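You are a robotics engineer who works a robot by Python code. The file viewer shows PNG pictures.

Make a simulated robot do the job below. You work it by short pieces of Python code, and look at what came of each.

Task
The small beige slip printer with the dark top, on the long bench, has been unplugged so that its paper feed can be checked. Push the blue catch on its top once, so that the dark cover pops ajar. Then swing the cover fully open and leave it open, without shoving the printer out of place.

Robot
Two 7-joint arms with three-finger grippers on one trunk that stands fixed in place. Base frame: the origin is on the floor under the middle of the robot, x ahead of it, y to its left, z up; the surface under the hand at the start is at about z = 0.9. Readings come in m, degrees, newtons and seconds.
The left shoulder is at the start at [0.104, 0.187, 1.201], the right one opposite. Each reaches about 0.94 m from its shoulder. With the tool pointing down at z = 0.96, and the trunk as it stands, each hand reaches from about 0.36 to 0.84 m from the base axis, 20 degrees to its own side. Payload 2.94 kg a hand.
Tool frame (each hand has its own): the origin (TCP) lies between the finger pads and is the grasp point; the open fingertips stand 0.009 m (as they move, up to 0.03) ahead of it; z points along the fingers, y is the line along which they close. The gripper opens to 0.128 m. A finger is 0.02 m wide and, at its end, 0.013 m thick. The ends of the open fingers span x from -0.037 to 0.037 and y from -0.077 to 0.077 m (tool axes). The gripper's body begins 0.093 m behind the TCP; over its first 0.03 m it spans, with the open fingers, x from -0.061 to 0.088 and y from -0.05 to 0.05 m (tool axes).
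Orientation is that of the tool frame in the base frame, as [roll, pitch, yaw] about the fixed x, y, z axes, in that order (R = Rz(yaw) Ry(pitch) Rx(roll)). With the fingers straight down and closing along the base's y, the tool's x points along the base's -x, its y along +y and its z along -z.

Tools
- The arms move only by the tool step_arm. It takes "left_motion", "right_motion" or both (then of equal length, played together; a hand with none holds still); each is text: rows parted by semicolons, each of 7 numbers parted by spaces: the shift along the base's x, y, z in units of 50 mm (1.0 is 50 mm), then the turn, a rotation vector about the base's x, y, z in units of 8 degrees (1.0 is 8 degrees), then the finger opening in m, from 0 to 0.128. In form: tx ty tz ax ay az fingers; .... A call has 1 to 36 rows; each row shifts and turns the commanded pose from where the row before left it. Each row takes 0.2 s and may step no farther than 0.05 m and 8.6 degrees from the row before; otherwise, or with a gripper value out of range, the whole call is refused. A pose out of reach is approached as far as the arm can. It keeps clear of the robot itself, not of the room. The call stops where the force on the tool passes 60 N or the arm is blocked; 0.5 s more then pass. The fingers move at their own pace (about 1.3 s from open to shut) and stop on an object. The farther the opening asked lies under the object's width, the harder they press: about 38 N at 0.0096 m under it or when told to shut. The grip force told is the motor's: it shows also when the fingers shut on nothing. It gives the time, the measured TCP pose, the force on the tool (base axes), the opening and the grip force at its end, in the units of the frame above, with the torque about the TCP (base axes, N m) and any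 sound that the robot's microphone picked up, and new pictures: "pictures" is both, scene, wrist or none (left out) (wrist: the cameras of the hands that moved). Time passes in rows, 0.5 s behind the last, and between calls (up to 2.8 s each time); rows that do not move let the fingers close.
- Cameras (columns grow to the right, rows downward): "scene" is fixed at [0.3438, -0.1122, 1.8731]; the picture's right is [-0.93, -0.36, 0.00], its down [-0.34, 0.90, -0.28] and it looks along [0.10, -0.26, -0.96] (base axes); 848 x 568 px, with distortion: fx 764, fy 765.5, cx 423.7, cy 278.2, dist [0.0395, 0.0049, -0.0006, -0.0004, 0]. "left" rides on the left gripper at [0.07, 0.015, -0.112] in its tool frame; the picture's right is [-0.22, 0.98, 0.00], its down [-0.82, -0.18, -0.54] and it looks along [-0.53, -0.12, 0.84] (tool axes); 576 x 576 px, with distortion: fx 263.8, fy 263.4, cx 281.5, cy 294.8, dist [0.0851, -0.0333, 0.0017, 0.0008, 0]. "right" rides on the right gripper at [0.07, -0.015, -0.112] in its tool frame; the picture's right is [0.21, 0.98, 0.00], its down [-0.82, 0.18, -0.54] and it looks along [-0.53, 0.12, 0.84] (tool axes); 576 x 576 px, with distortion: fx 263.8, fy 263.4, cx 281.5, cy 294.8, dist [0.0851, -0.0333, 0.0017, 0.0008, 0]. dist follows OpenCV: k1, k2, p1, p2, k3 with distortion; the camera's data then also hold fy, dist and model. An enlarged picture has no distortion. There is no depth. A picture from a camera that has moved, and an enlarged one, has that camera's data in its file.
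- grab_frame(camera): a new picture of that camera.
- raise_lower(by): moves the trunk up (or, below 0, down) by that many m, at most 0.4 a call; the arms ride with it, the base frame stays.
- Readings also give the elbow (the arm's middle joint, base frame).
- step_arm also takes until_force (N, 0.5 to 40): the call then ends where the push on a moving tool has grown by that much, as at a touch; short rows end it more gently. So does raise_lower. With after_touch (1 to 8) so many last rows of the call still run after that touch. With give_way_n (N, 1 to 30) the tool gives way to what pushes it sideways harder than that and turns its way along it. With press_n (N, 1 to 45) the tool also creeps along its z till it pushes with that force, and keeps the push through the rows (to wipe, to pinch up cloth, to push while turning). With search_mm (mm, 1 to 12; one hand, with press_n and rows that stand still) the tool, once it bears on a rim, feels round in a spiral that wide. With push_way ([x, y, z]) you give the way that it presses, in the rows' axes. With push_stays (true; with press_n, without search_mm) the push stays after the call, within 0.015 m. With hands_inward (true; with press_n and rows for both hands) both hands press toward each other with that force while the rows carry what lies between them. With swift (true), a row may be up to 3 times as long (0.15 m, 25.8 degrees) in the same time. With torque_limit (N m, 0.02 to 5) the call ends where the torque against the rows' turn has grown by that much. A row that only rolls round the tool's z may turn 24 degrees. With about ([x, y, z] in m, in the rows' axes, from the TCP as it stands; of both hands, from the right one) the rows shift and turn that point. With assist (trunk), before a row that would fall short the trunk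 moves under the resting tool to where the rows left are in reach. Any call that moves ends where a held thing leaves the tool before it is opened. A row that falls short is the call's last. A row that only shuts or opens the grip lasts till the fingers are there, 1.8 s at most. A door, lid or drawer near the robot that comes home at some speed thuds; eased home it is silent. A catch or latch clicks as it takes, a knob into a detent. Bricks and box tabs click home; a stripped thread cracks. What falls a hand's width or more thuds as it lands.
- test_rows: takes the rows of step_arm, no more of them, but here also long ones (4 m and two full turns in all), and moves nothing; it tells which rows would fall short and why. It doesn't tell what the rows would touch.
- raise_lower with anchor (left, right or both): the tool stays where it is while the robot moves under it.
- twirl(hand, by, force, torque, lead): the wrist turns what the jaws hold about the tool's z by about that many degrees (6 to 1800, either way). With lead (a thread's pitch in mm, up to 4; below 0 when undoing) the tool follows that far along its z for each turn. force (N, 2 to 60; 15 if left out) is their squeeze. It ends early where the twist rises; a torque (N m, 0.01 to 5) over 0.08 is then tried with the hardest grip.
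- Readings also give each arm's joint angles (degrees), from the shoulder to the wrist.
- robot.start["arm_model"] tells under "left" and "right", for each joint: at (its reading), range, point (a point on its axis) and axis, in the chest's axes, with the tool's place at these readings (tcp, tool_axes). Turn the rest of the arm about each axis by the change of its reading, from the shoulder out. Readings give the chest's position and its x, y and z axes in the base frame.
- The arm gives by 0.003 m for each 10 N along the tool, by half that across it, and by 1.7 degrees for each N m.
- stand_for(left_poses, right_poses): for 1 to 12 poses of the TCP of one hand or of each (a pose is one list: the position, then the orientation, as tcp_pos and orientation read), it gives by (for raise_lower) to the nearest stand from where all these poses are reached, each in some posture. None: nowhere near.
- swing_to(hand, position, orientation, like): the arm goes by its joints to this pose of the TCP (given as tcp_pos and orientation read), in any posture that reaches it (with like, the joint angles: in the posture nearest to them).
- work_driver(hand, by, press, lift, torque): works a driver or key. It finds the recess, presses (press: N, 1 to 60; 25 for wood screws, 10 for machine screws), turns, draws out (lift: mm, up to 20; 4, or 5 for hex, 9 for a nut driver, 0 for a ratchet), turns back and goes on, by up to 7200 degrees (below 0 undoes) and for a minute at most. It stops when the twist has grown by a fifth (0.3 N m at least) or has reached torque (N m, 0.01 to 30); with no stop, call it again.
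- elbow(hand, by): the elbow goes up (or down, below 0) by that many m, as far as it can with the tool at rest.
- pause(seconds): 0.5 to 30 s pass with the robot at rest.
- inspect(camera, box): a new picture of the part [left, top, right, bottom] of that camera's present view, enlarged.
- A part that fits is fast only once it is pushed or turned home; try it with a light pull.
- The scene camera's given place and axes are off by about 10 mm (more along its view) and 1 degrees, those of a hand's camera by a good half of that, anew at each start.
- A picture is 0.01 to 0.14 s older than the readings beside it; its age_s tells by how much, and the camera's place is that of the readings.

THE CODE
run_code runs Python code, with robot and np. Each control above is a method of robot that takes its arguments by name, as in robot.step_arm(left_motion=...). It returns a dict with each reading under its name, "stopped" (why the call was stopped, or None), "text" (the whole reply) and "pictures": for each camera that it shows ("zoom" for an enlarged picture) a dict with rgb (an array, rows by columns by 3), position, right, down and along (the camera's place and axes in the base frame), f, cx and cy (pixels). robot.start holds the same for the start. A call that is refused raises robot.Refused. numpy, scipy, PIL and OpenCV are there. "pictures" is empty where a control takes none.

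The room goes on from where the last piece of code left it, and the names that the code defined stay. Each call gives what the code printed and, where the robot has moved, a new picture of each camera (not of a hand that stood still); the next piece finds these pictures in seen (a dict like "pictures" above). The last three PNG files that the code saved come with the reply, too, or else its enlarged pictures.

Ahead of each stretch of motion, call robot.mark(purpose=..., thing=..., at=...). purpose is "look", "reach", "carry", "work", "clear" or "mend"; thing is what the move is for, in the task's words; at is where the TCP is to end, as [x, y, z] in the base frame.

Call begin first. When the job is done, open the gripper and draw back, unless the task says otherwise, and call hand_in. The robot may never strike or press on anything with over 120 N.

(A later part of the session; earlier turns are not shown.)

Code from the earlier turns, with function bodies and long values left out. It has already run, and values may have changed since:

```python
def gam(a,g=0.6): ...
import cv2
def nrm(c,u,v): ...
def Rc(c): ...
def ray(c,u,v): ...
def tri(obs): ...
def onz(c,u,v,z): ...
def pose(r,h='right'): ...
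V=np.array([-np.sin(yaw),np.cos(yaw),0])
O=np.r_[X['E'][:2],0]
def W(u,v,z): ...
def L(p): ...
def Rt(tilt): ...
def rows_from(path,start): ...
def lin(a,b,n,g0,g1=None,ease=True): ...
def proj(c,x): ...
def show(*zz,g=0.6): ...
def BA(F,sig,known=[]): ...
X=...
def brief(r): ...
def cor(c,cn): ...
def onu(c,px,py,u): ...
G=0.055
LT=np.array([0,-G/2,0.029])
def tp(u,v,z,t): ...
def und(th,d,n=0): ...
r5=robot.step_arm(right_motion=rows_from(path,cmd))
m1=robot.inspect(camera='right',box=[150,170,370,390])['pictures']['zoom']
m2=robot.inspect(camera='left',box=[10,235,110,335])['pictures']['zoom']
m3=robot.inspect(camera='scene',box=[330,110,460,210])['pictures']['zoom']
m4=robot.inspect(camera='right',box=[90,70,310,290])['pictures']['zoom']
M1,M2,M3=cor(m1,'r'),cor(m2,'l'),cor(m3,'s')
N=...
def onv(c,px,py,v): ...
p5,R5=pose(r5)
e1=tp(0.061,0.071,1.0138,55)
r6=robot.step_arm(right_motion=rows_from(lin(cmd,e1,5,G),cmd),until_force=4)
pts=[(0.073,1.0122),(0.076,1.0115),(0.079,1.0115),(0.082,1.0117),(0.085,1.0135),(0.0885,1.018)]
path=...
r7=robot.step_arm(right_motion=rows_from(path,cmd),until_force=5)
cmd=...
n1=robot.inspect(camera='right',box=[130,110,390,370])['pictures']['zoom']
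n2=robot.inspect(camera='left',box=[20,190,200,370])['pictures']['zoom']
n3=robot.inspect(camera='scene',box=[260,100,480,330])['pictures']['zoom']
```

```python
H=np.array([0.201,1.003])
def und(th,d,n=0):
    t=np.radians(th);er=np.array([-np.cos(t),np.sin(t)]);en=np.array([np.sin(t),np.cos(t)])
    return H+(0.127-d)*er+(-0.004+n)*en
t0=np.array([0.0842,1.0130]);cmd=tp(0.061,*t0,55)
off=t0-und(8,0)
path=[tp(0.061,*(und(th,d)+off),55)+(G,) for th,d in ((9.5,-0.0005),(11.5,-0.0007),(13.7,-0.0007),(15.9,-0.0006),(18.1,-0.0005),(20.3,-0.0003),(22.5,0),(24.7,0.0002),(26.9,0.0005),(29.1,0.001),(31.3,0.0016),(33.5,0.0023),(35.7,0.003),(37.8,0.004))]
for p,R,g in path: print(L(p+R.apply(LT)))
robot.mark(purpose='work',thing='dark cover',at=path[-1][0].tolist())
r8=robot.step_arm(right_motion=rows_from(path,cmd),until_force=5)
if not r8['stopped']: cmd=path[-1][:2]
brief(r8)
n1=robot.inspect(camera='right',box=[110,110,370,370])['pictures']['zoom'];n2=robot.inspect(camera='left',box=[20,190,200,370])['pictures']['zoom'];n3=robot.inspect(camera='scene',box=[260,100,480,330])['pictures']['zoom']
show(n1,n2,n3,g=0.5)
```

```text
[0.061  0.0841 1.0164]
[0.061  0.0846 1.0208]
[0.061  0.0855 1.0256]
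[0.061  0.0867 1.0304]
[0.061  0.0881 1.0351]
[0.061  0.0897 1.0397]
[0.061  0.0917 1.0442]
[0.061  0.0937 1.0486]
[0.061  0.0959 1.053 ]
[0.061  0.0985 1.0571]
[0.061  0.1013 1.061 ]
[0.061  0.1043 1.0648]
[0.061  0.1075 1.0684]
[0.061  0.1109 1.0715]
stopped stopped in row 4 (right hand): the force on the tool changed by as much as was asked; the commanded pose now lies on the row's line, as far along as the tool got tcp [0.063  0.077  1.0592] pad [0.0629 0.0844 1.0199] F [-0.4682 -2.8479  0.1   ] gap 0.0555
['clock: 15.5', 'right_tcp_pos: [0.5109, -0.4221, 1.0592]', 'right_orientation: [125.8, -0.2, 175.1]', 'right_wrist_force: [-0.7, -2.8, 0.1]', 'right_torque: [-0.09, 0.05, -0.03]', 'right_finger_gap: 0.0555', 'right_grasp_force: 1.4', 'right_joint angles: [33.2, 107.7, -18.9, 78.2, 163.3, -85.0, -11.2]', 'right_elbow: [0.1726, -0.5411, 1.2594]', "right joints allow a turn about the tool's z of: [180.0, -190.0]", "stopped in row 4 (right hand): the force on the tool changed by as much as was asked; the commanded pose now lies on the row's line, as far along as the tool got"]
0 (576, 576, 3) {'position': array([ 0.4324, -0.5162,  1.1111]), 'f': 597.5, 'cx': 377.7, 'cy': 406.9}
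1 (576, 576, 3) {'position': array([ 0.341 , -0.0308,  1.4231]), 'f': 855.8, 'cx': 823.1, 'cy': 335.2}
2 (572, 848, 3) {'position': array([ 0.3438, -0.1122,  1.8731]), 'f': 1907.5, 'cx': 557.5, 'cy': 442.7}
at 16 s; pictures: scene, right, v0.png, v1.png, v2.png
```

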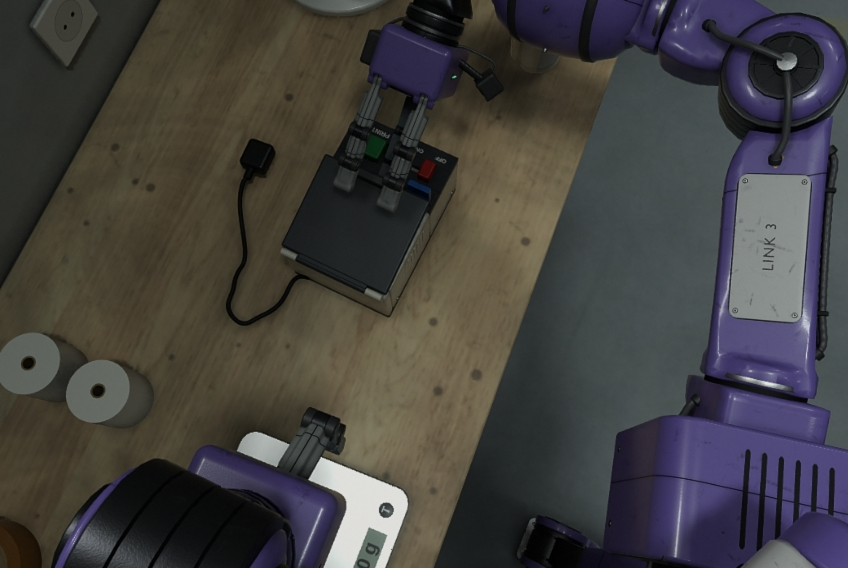

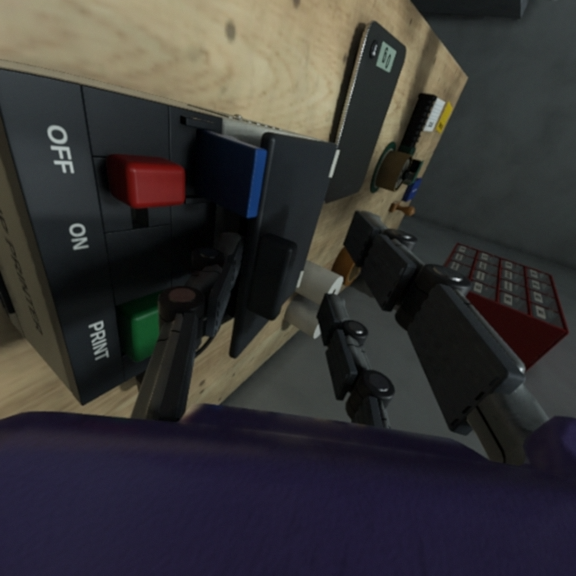

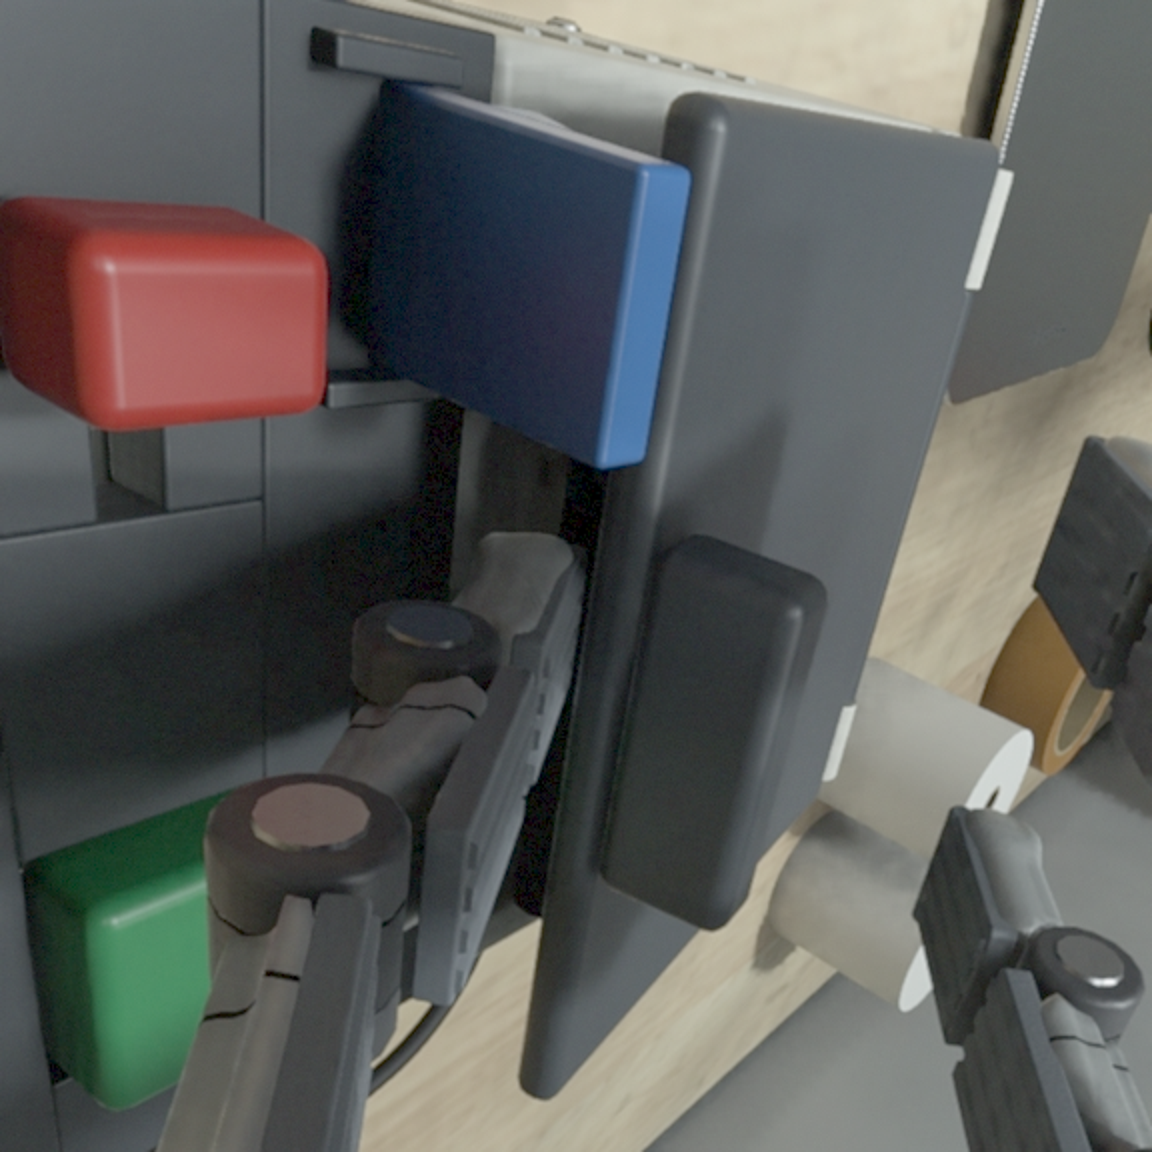

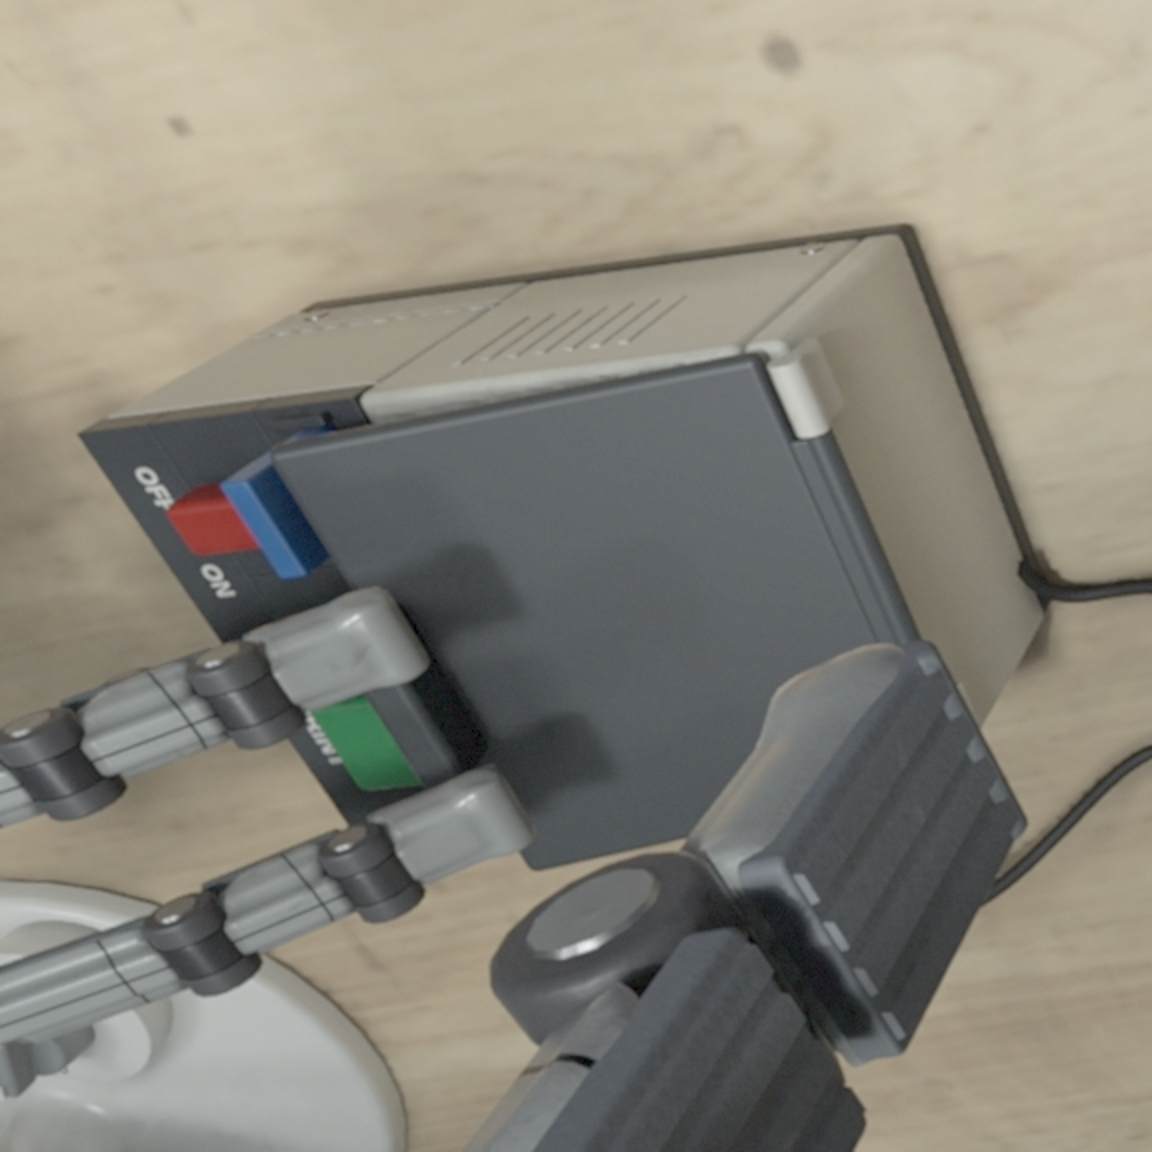

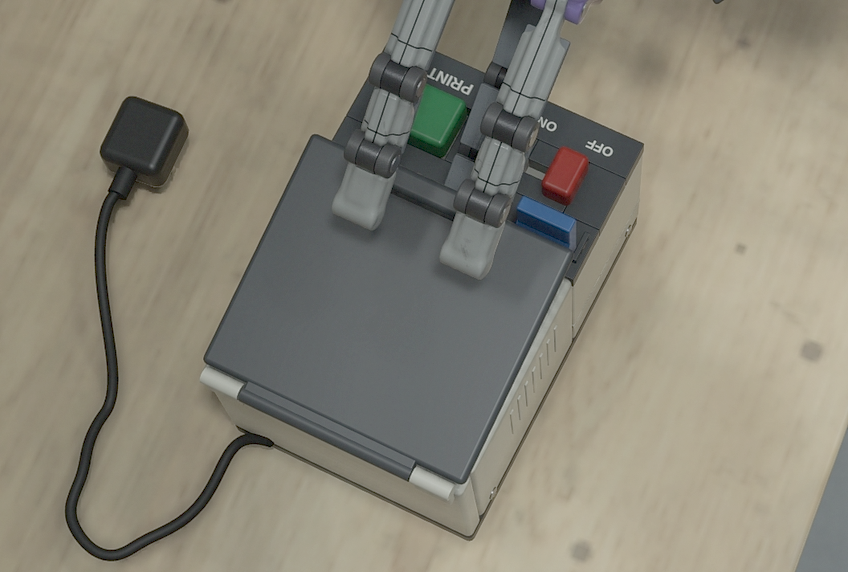

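```python
def avg(cam,box,n=6):
    zz=[robot.inspect(camera=cam,box=box)['pictures']['zoom'] for i in range(n)]
    z=dict(zz[0]);z['rgb']=np.mean([q['rgb'].astype(float) for q in zz],0);return z
o1=avg('right',[195,200,290,295]);o2=avg('right',[185,275,280,370])
for o in (o1,o2): o['rgb']=np.clip(cv2.GaussianBlur(o['rgb'],(0,0),1.5)*4,0,255)
show(o1,o2,g=0.5)
```

```text
0 (576, 576, 3) {'position': array([ 0.4324, -0.5162,  1.1111]), 'f': 1610.6, 'cx': 524.0, 'cy': 574.6}
1 (576, 576, 3) {'position': array([ 0.4324, -0.5162,  1.1111]), 'f': 1607.8, 'cx': 583.7, 'cy': 120.6}
at 16 s; pictures: v0.png, v1.png
```

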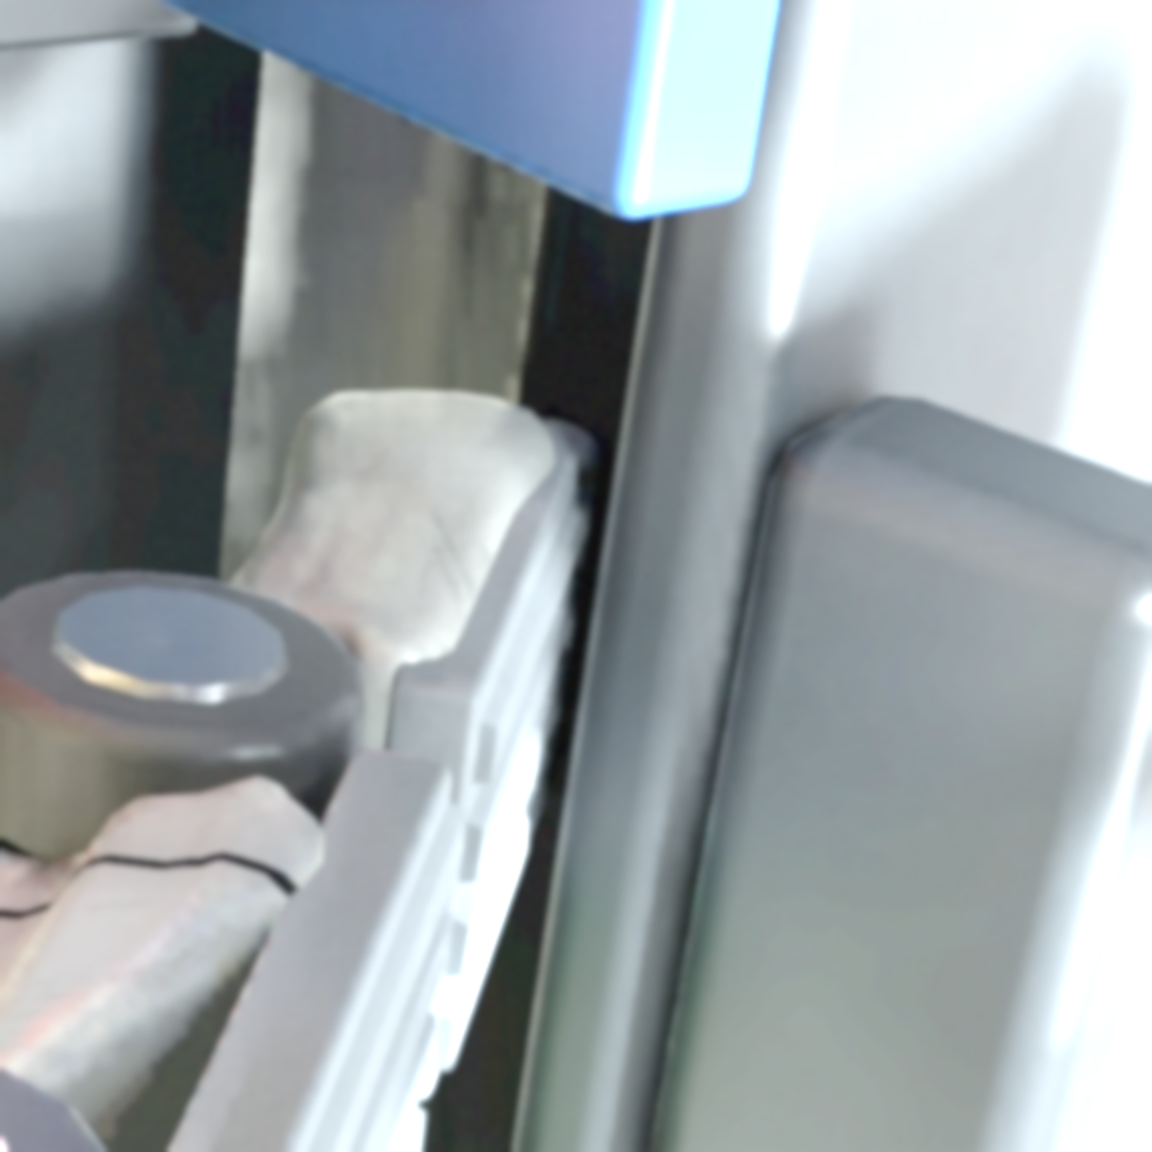

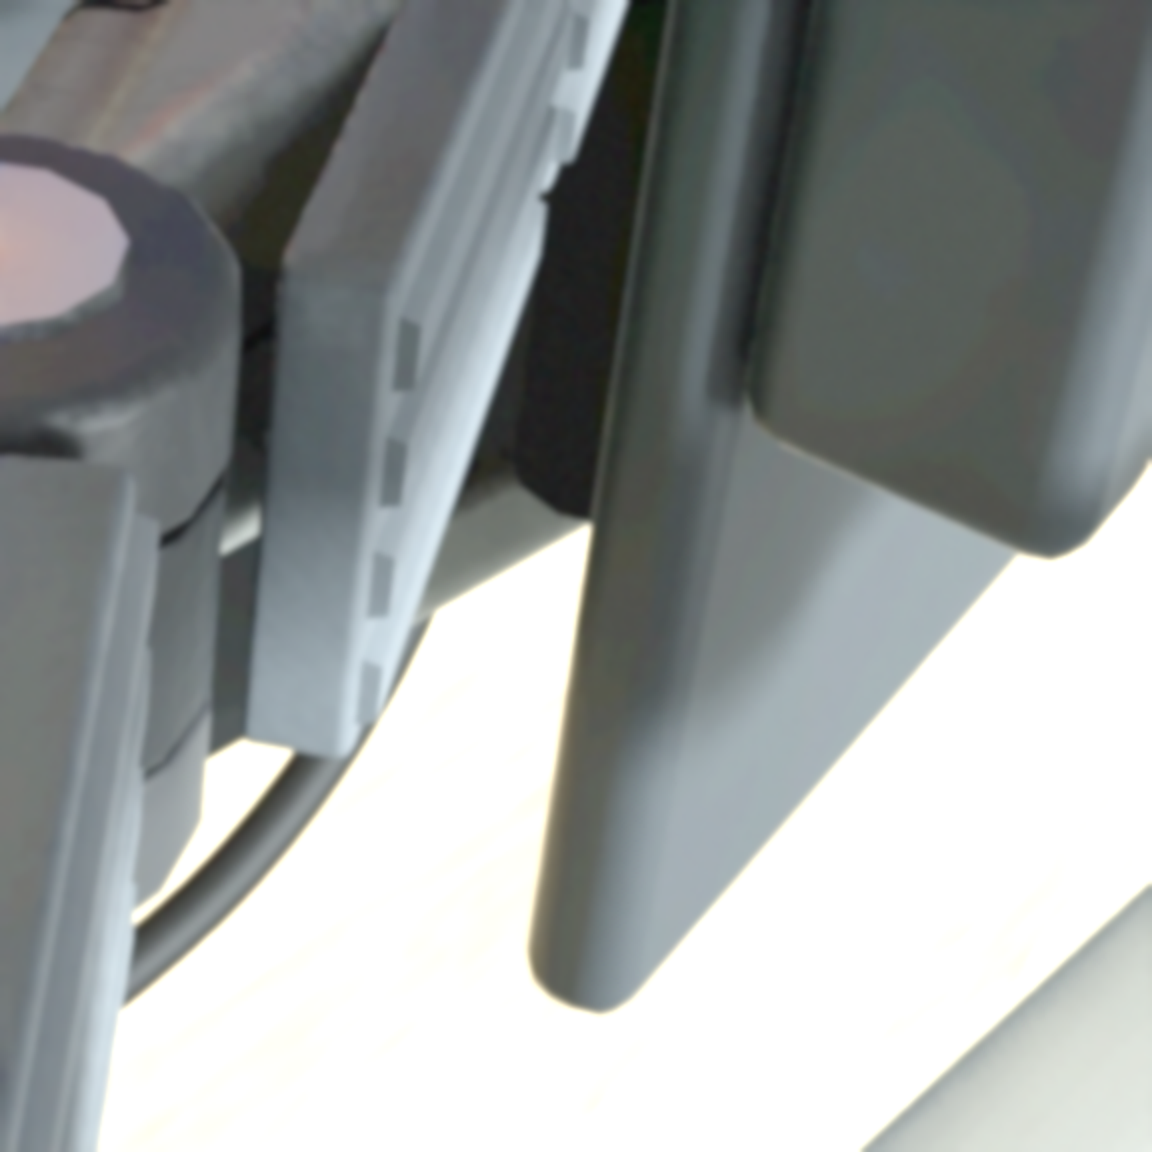

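```python
cmd=tp(0.061,0.0852,1.0203,55)
BI=np.array([0.0003,-0.001])   # seen tip minus nominal tip
def arc(a,r,t):
    q=H+r*np.array([-np.cos(np.radians(a)),np.sin(np.radians(a))])-BI
    return tp(0.061,*q,t)+(G,)
A=np.linspace(9.8,54,22)
path=[arc(a,np.interp(a,[8,12,54],[0.118,0.1199,0.1203]),np.interp(a,[10,20,54],[55,52,36])) for a in A]
rest=[arc(75,0.1215,26),arc(90,0.123,23),arc(100,0.125,23),arc(110,0.125,25)]
print(robot.test_rows(right_motion=rows_from(path+rest,cmd))['text'])
robot.mark(purpose='work',thing='dark cover',at=path[-1][0].tolist())
r9=robot.step_arm(right_motion=rows_from(path,cmd),until_force=7)
if not r9['stopped']: cmd=path[-1][:2]
print(L(cmd[0]+cmd[1].apply(LT)))
brief(r9)
n1=robot.inspect(camera='right',box=[110,110,370,370])['pictures']['zoom'];n2=robot.inspect(camera='left',box=[20,190,200,370])['pictures']['zoom'];n3=robot.inspect(camera='scene',box=[260,100,480,330])['pictures']['zoom']
show(n1,n2,n3,g=0.5)
```

```text
every row is in reach
[0.061  0.13   1.1013]
stopped None tcp [0.0629 0.1355 1.141 ] pad [0.0629 0.13   1.1014] F [-0.1338 -0.8137 -0.1   ] gap 0.0552
['clock: 20.4', 'right_tcp_pos: [0.5156, -0.3637, 1.141]', 'right_orientation: [144.5, 0.0, 175.2]', 'right_wrist_force: [-0.2, -0.8, -0.1]', 'right_torque: [-0.02, 0.01, 0.01]', 'right_finger_gap: 0.0552', 'right_grasp_force: 0.6', 'right_joint angles: [50.9, 109.2, -12.2, 91.0, 141.0, -87.0, 17.5]', 'right_elbow: [0.1718, -0.537, 1.2818]', "right joints allow a turn about the tool's z of: [150.0, -210.0]"]
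0 (576, 576, 3) {'position': array([ 0.4396, -0.4341,  1.2228]), 'f': 597.5, 'cx': 377.7, 'cy': 406.9}
1 (576, 576, 3) {'position': array([ 0.3414, -0.0303,  1.423 ]), 'f': 855.8, 'cx': 823.1, 'cy': 335.2}
2 (572, 848, 3) {'position': array([ 0.3438, -0.1122,  1.8731]), 'f': 1907.5, 'cx': 557.5, 'cy': 442.7}
at 21 s; pictures: scene, right, v0.png, v1.png, v2.png
```

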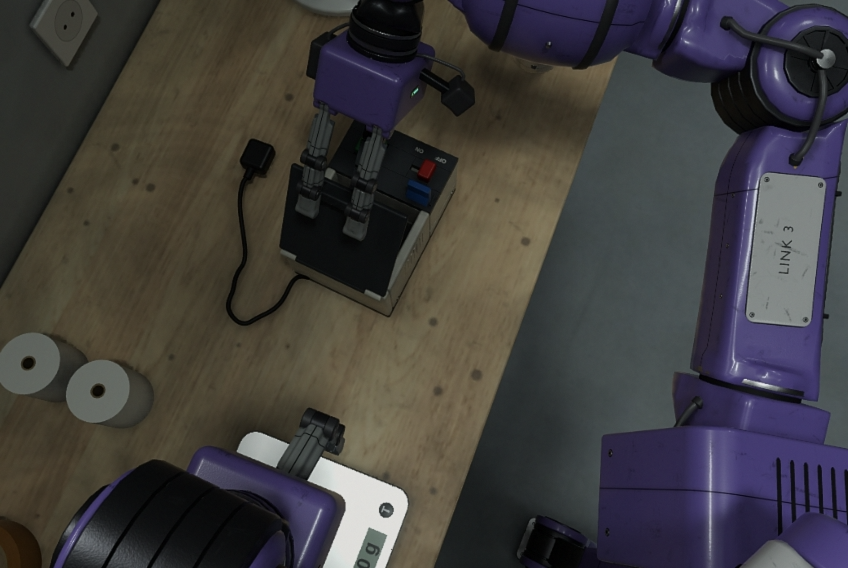

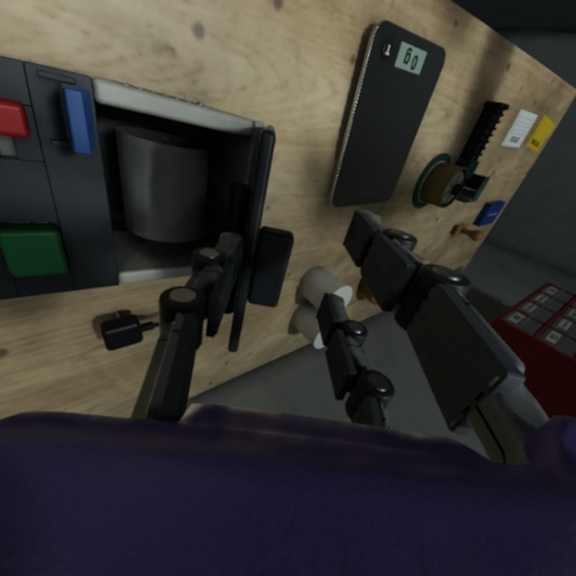

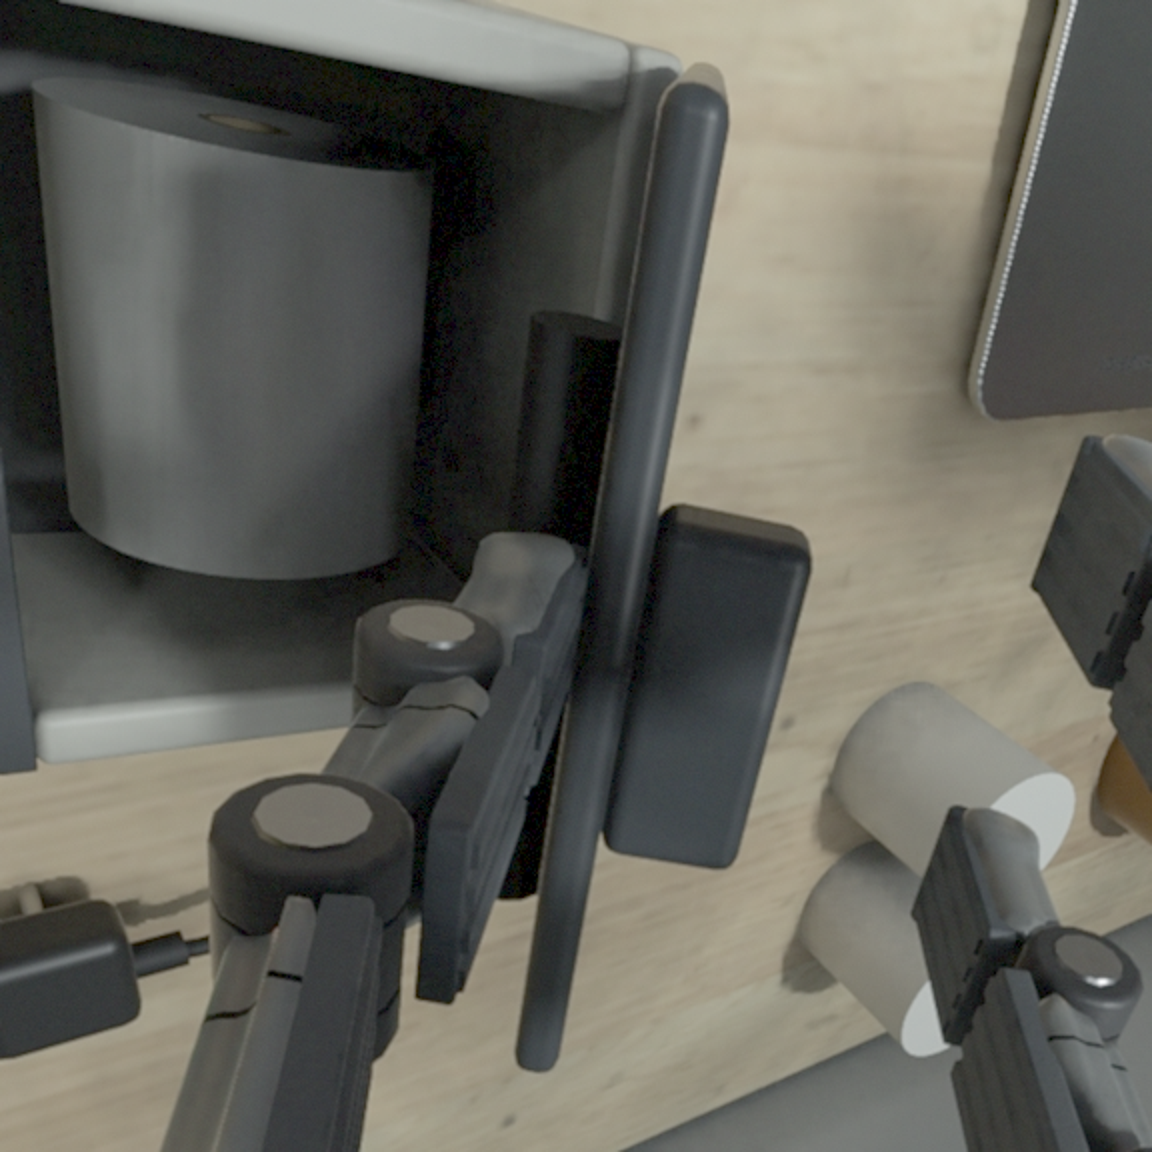

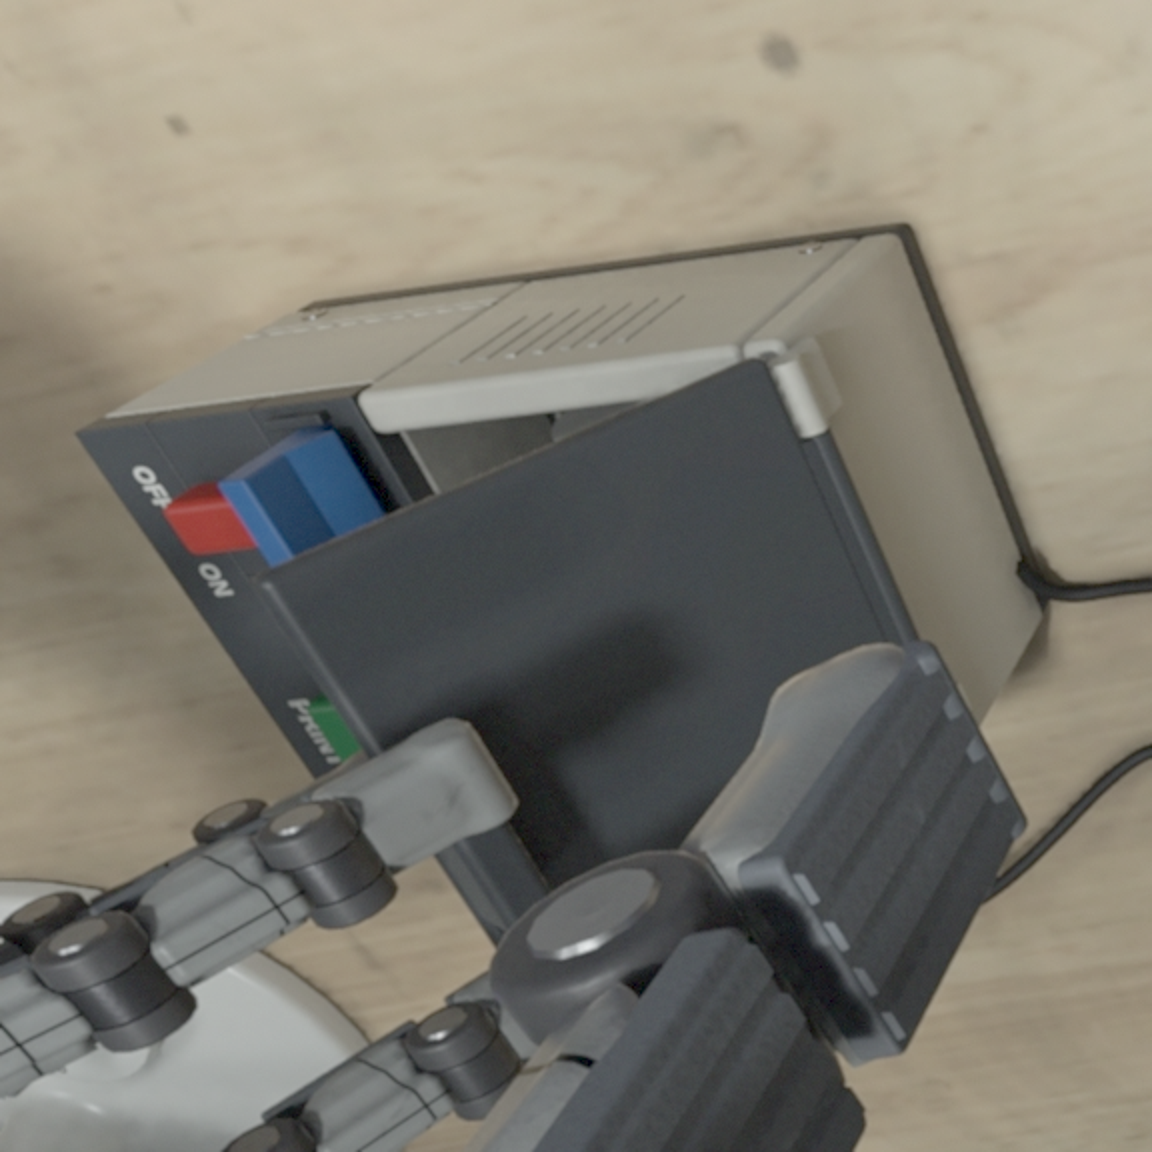

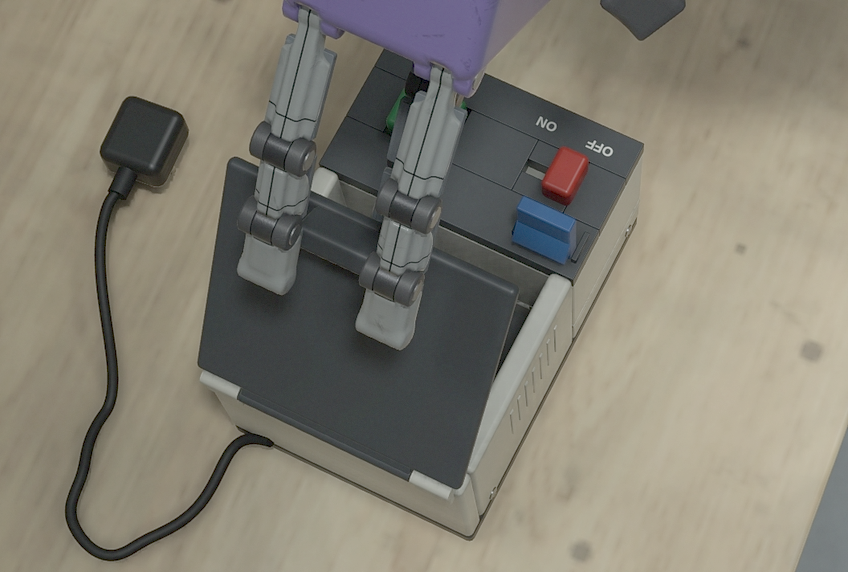

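```python
N1,N2,N3=cor(n1,'r'),cor(n2,'l'),cor(n3,'s')
def pol(x):
    q=L(x)[1:]-H;return np.hypot(*q),np.degrees(np.arctan2(q[1],-q[0]))
for n,o in {'near':[(N1,347.5,44),(N2,128,291),(N3,516,290)],'far':[(N1,269,533),(N3,231,159)]}.items():
    x,e=tri(o);print(n,L(x),e,pol(x))
print(pol(X['covc--']),pol(X['covc+-']))
A=np.linspace(56.2,98,20)
path=[arc(a,np.interp(a,[54,75,90,100],[0.1203,0.1212,0.1228,0.1245]),np.interp(a,[54,75,90,100],[36,24,20,20])) for a in A]
print(robot.test_rows(right_motion=rows_from(path+[arc(110,0.125,20),arc(120,0.125,20)],cmd))['text'])
```

```text
near [0.001  0.1317 1.107 ] [np.float64(1.5), np.float64(0.3), np.float64(1.3)] (np.float64(0.12498239776850094), np.float64(56.341581116670774))
far [0.1392 0.1317 1.1065] [np.float64(1.1), np.float64(1.1)] (np.float64(0.12458551776173346), np.float64(56.18402093181447))
(np.float64(0.12653291947504836), np.float64(0.02404492953296734)) (np.float64(0.1265583813187833), np.float64(-0.06090401494505154))
every row is in reach
at 21 s; pictures: scene
```

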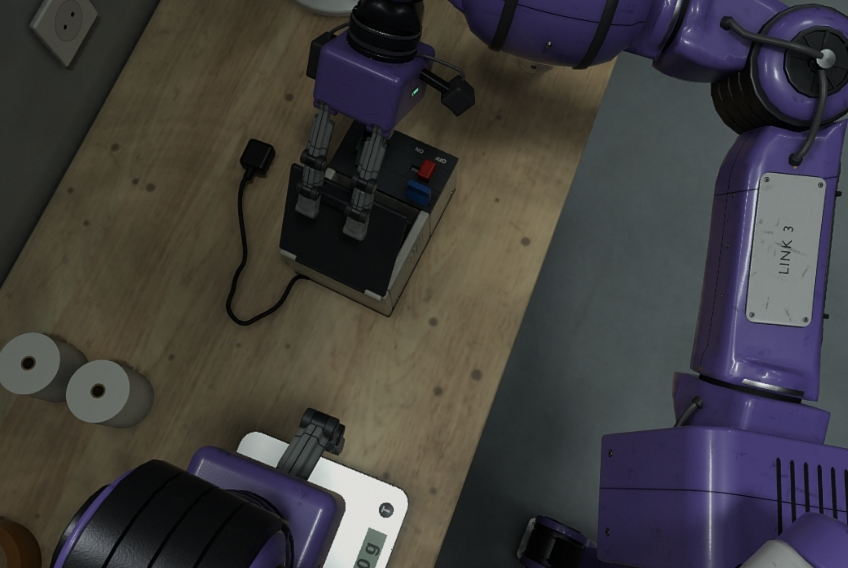

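```python
A=np.linspace(56.2,97,19)
def rad(a): return np.interp(a,[54,75,90,100,110],[0.1203,0.1206,0.1217,0.123,0.124])
def til(a): return np.interp(a,[54,75,90,100],[36,24,20,20])
path=[arc(a,rad(a),til(a)) for a in A]
robot.mark(purpose='work',thing='dark cover',at=path[-1][0].tolist())
r10=robot.step_arm(right_motion=rows_from(path,cmd),until_force=4)
if not r10['stopped']: cmd=path[-1][:2]
print(L(cmd[0]+cmd[1].apply(LT)))
brief(r10)
n1=robot.inspect(camera='right',box=[110,110,370,370])['pictures']['zoom'];n2=robot.inspect(camera='left',box=[20,190,200,370])['pictures']['zoom'];n3=robot.inspect(camera='scene',box=[220,130,440,340])['pictures']['zoom']
show(n1,n2,n3,g=0.5)
```

```text
[0.061  0.2156 1.1257]
stopped None tcp [0.0635 0.2337 1.162 ] pad [0.0635 0.2177 1.1254] F [ 0.4819  0.2403 -1.1   ] gap 0.0552
['clock: 25.1', 'right_tcp_pos: [0.5242, -0.2659, 1.162]', 'right_orientation: [160.1, 0.1, 175.1]', 'right_wrist_force: [0.5, 0.2, -1.1]', 'right_torque: [-0.05, 0.03, -0.05]', 'right_finger_gap: 0.0552', 'right_grasp_force: 0.1', 'right_joint angles: [85.0, 88.3, -20.8, 102.8, 115.6, -104.2, 50.9]', 'right_elbow: [0.2766, -0.5113, 1.2176]', "right joints allow a turn about the tool's z of: [90.0, -220.0]"]
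0 (576, 576, 3) {'position': array([ 0.4484, -0.3135,  1.2622]), 'f': 597.5, 'cx': 377.7, 'cy': 406.9}
1 (576, 576, 3) {'position': array([ 0.3413, -0.0315,  1.4226]), 'f': 855.8, 'cx': 823.1, 'cy': 335.2}
2 (572, 848, 3) {'position': array([ 0.3438, -0.1122,  1.8731]), 'f': 2087.5, 'cx': 678.9, 'cy': 403.2}
at 25 s; pictures: scene, right, v0.png, v1.png, v2.png
```

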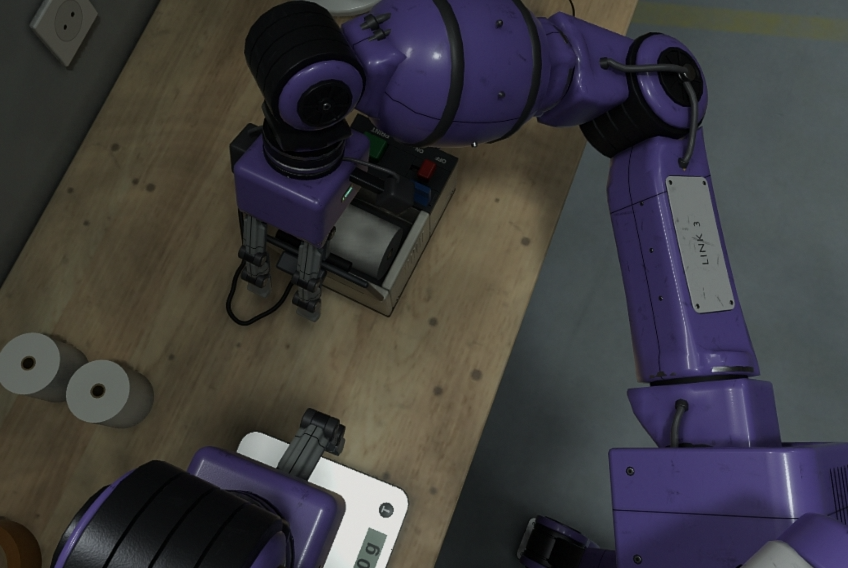

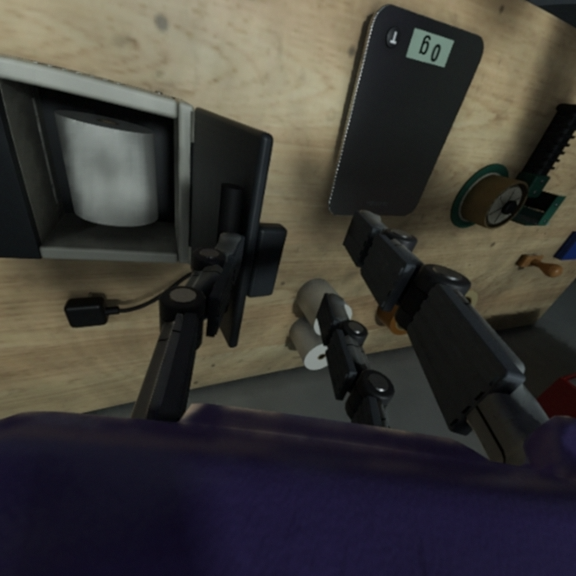

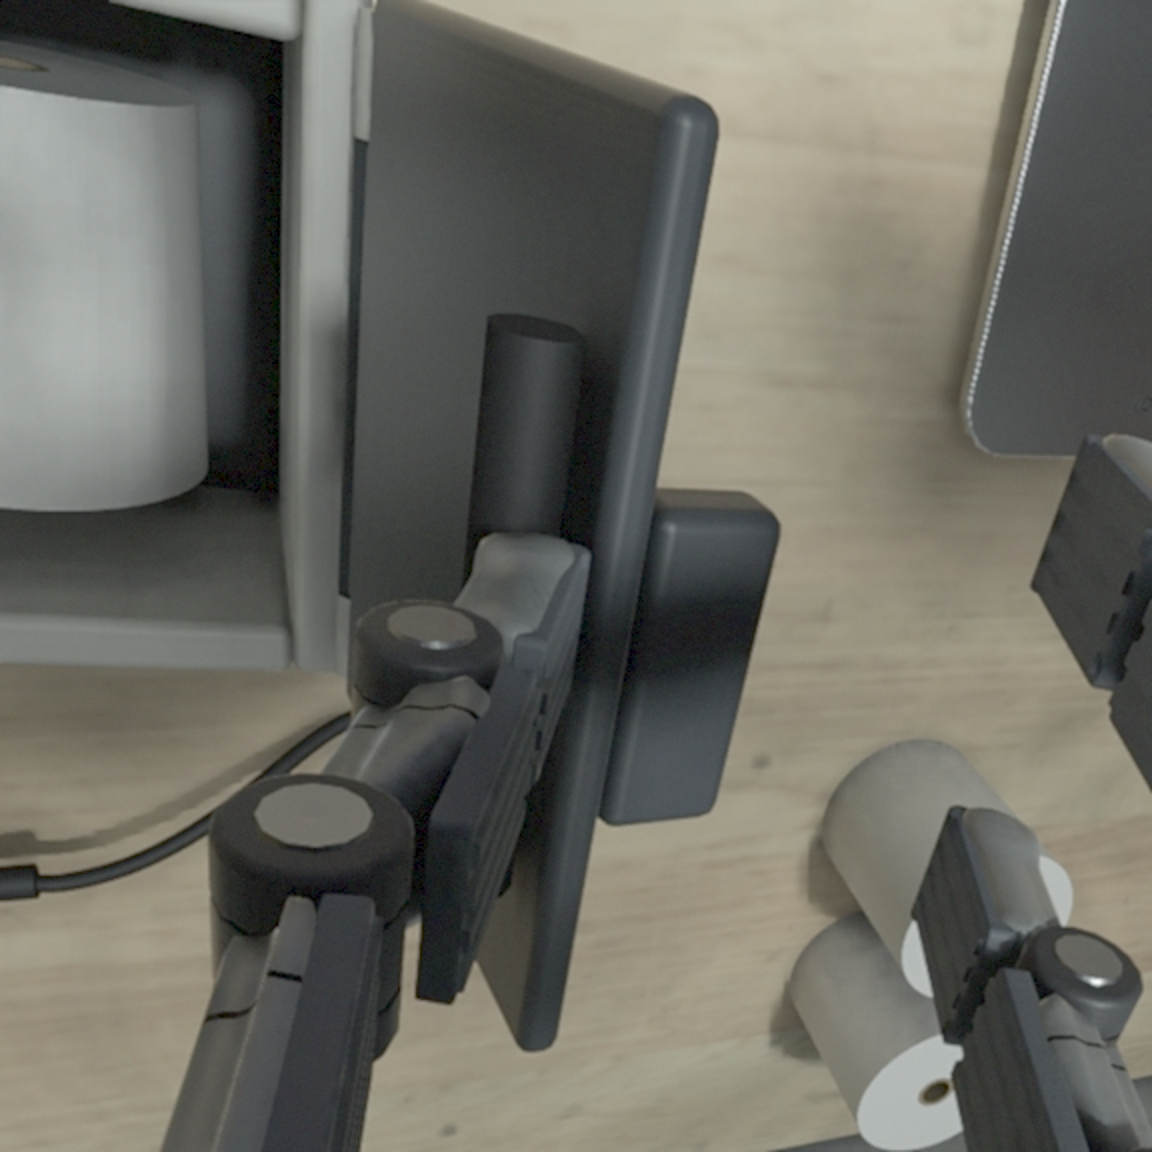

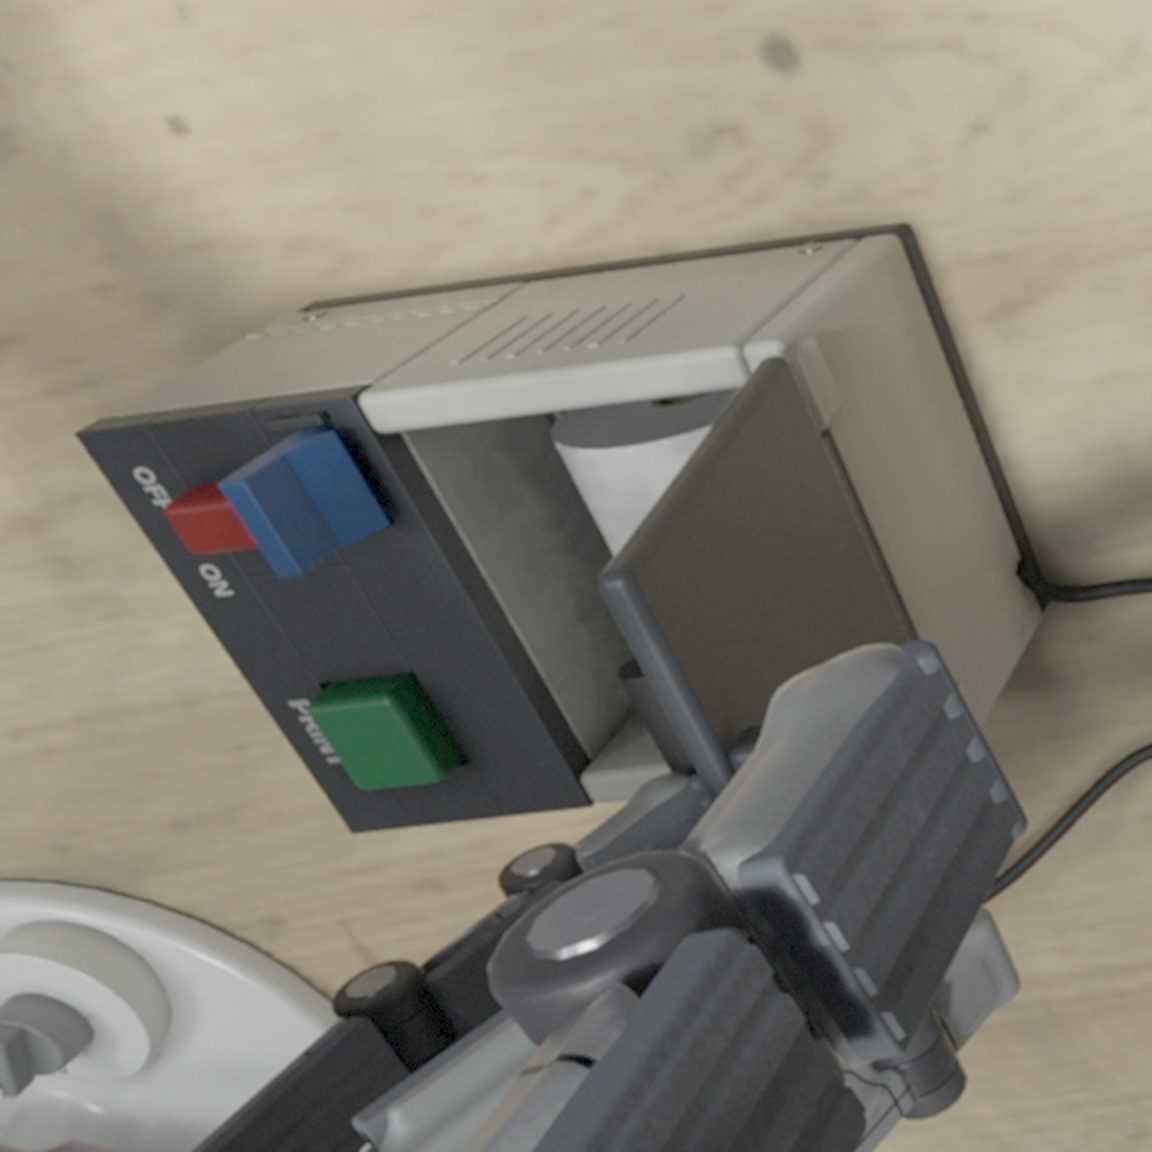

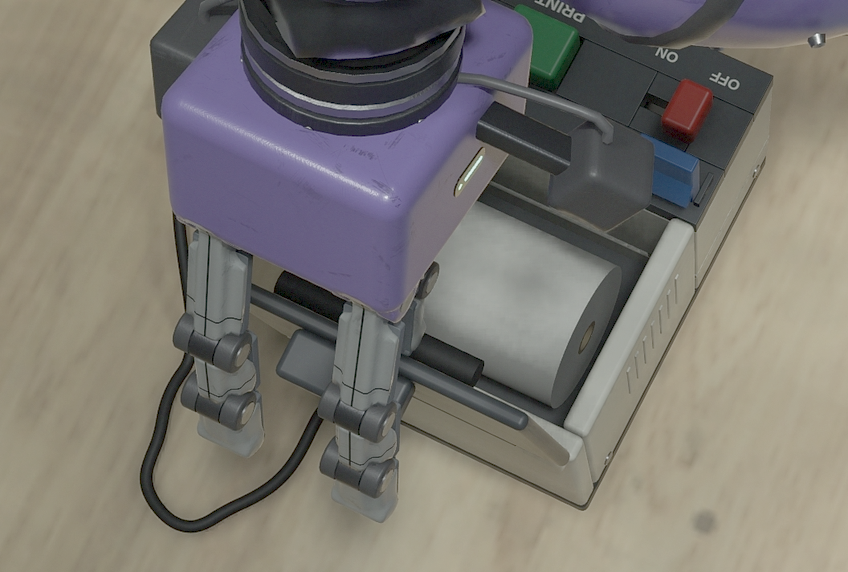

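```python
N1,N2,N3=cor(n1,'r'),cor(n2,'l'),cor(n3,'s')
for n,o in {'near':[(N1,348,50),(N2,306,285),(N3,526,421)],'roller':[(N1,268,164),(N3,479,375)],'tip':[(N1,295,275.5),(N2,353,391)]}.items():
    x,e=tri(o);print(n,L(x),e,pol(x))
for te in (10,14,17):
    path=[arc(a,0.1222,np.interp(a,[97,110],[20,te])) for a in (100,105,110,115,120,125)]
    print(te,robot.test_rows(right_motion=rows_from(path,cmd))['text'])
```

```text
near [0.001  0.2205 1.1243] [np.float64(1.0), np.float64(1.0), np.float64(1.9)] (np.float64(0.1228833017174297), np.float64(99.12856511711553))
roller [0.0286 0.2093 1.113 ] [np.float64(0.7), np.float64(0.7)] (np.float64(0.11027126904200397), np.float64(94.30516093478748))
tip [0.0519 0.2168 1.1244] [np.float64(0.7), np.float64(0.7)] (np.float64(0.1223805138686205), np.float64(97.42873239276749))
10 every row is in reach
14 every row is in reach
17 every row is in reach
at 25 s; pictures: scene
```

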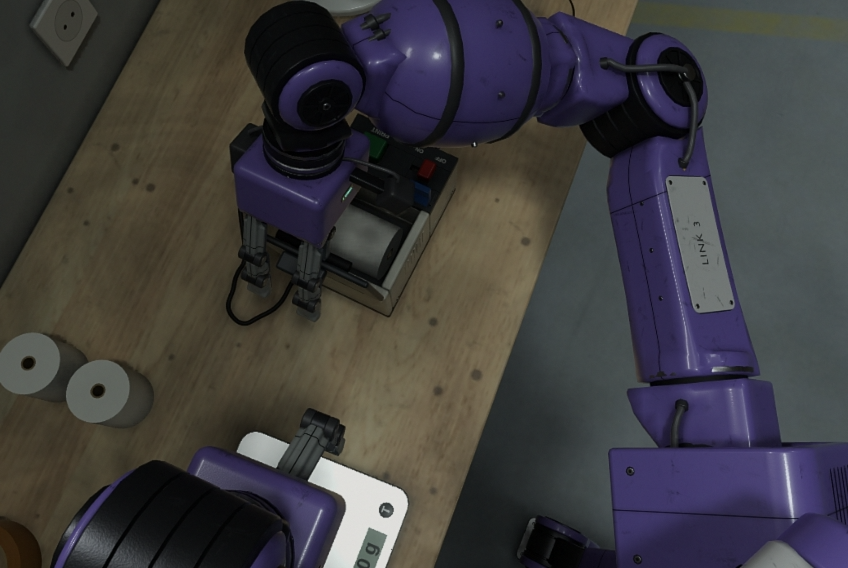

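```python
A=np.arange(98.1,121,1.1)
path=[arc(a,np.interp(a,[97,100,110,120],[0.1226,0.1217,0.1213,0.122]),np.interp(a,[97,110,120],[20,12,10])) for a in A]
robot.mark(purpose='work',thing='dark cover',at=arc(110,0.1213,12)[0].tolist())
r11=robot.step_arm(right_motion=rows_from(path,cmd),until_force=2.5)
if not r11['stopped']: cmd=path[-1][:2]
brief(r11)
p,R=pose(r11);print(pol(p+R.apply(LT)))
n1=robot.inspect(camera='right',box=[110,110,370,370])['pictures']['zoom'];n2=robot.inspect(camera='left',box=[20,190,200,370])['pictures']['zoom'];n3=robot.inspect(camera='scene',box=[220,150,440,360])['pictures']['zoom']
show(n1,n2,n3,g=0.5)
```

```text
stopped stopped in row 8 (right hand): the force on the tool changed by as much as was asked; the commanded pose now lies on the row's line, as far along as the tool got tcp [0.0623 0.2485 1.1577] pad [0.0624 0.2297 1.1224] F [-0.0082  0.0997  0.4   ] gap 0.0552
['clock: 27.1', 'right_tcp_pos: [0.5243, -0.2511, 1.1577]', 'right_orientation: [164.5, 0.2, 175.0]', 'right_wrist_force: [0.0, 0.1, 0.4]', 'right_torque: [-0.03, 0.01, 0.02]', 'right_finger_gap: 0.0552', 'right_grasp_force: 0.1', 'right_joint angles: [92.0, 86.7, -28.0, 104.5, 113.2, -105.3, 54.2]', 'right_elbow: [0.29, -0.5015, 1.2238]', "right joints allow a turn about the tool's z of: [120.0, -230.0]", "stopped in row 8 (right hand): the force on the tool changed by as much as was asked; the commanded pose now lies on the row's line, as far along as the tool got"]
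(np.float64(0.12281396219909776), np.float64(103.52939772913776))
0 (576, 576, 3) {'position': array([ 0.4517, -0.2897,  1.2607]), 'f': 597.5, 'cx': 377.7, 'cy': 406.9}
1 (576, 576, 3) {'position': array([ 0.3412, -0.0314,  1.4226]), 'f': 855.8, 'cx': 823.1, 'cy': 335.2}
2 (572, 848, 3) {'position': array([ 0.3438, -0.1122,  1.8731]), 'f': 2085.9, 'cx': 678.9, 'cy': 348.7}
at 27 s; pictures: scene, right, v0.png, v1.png, v2.png
```

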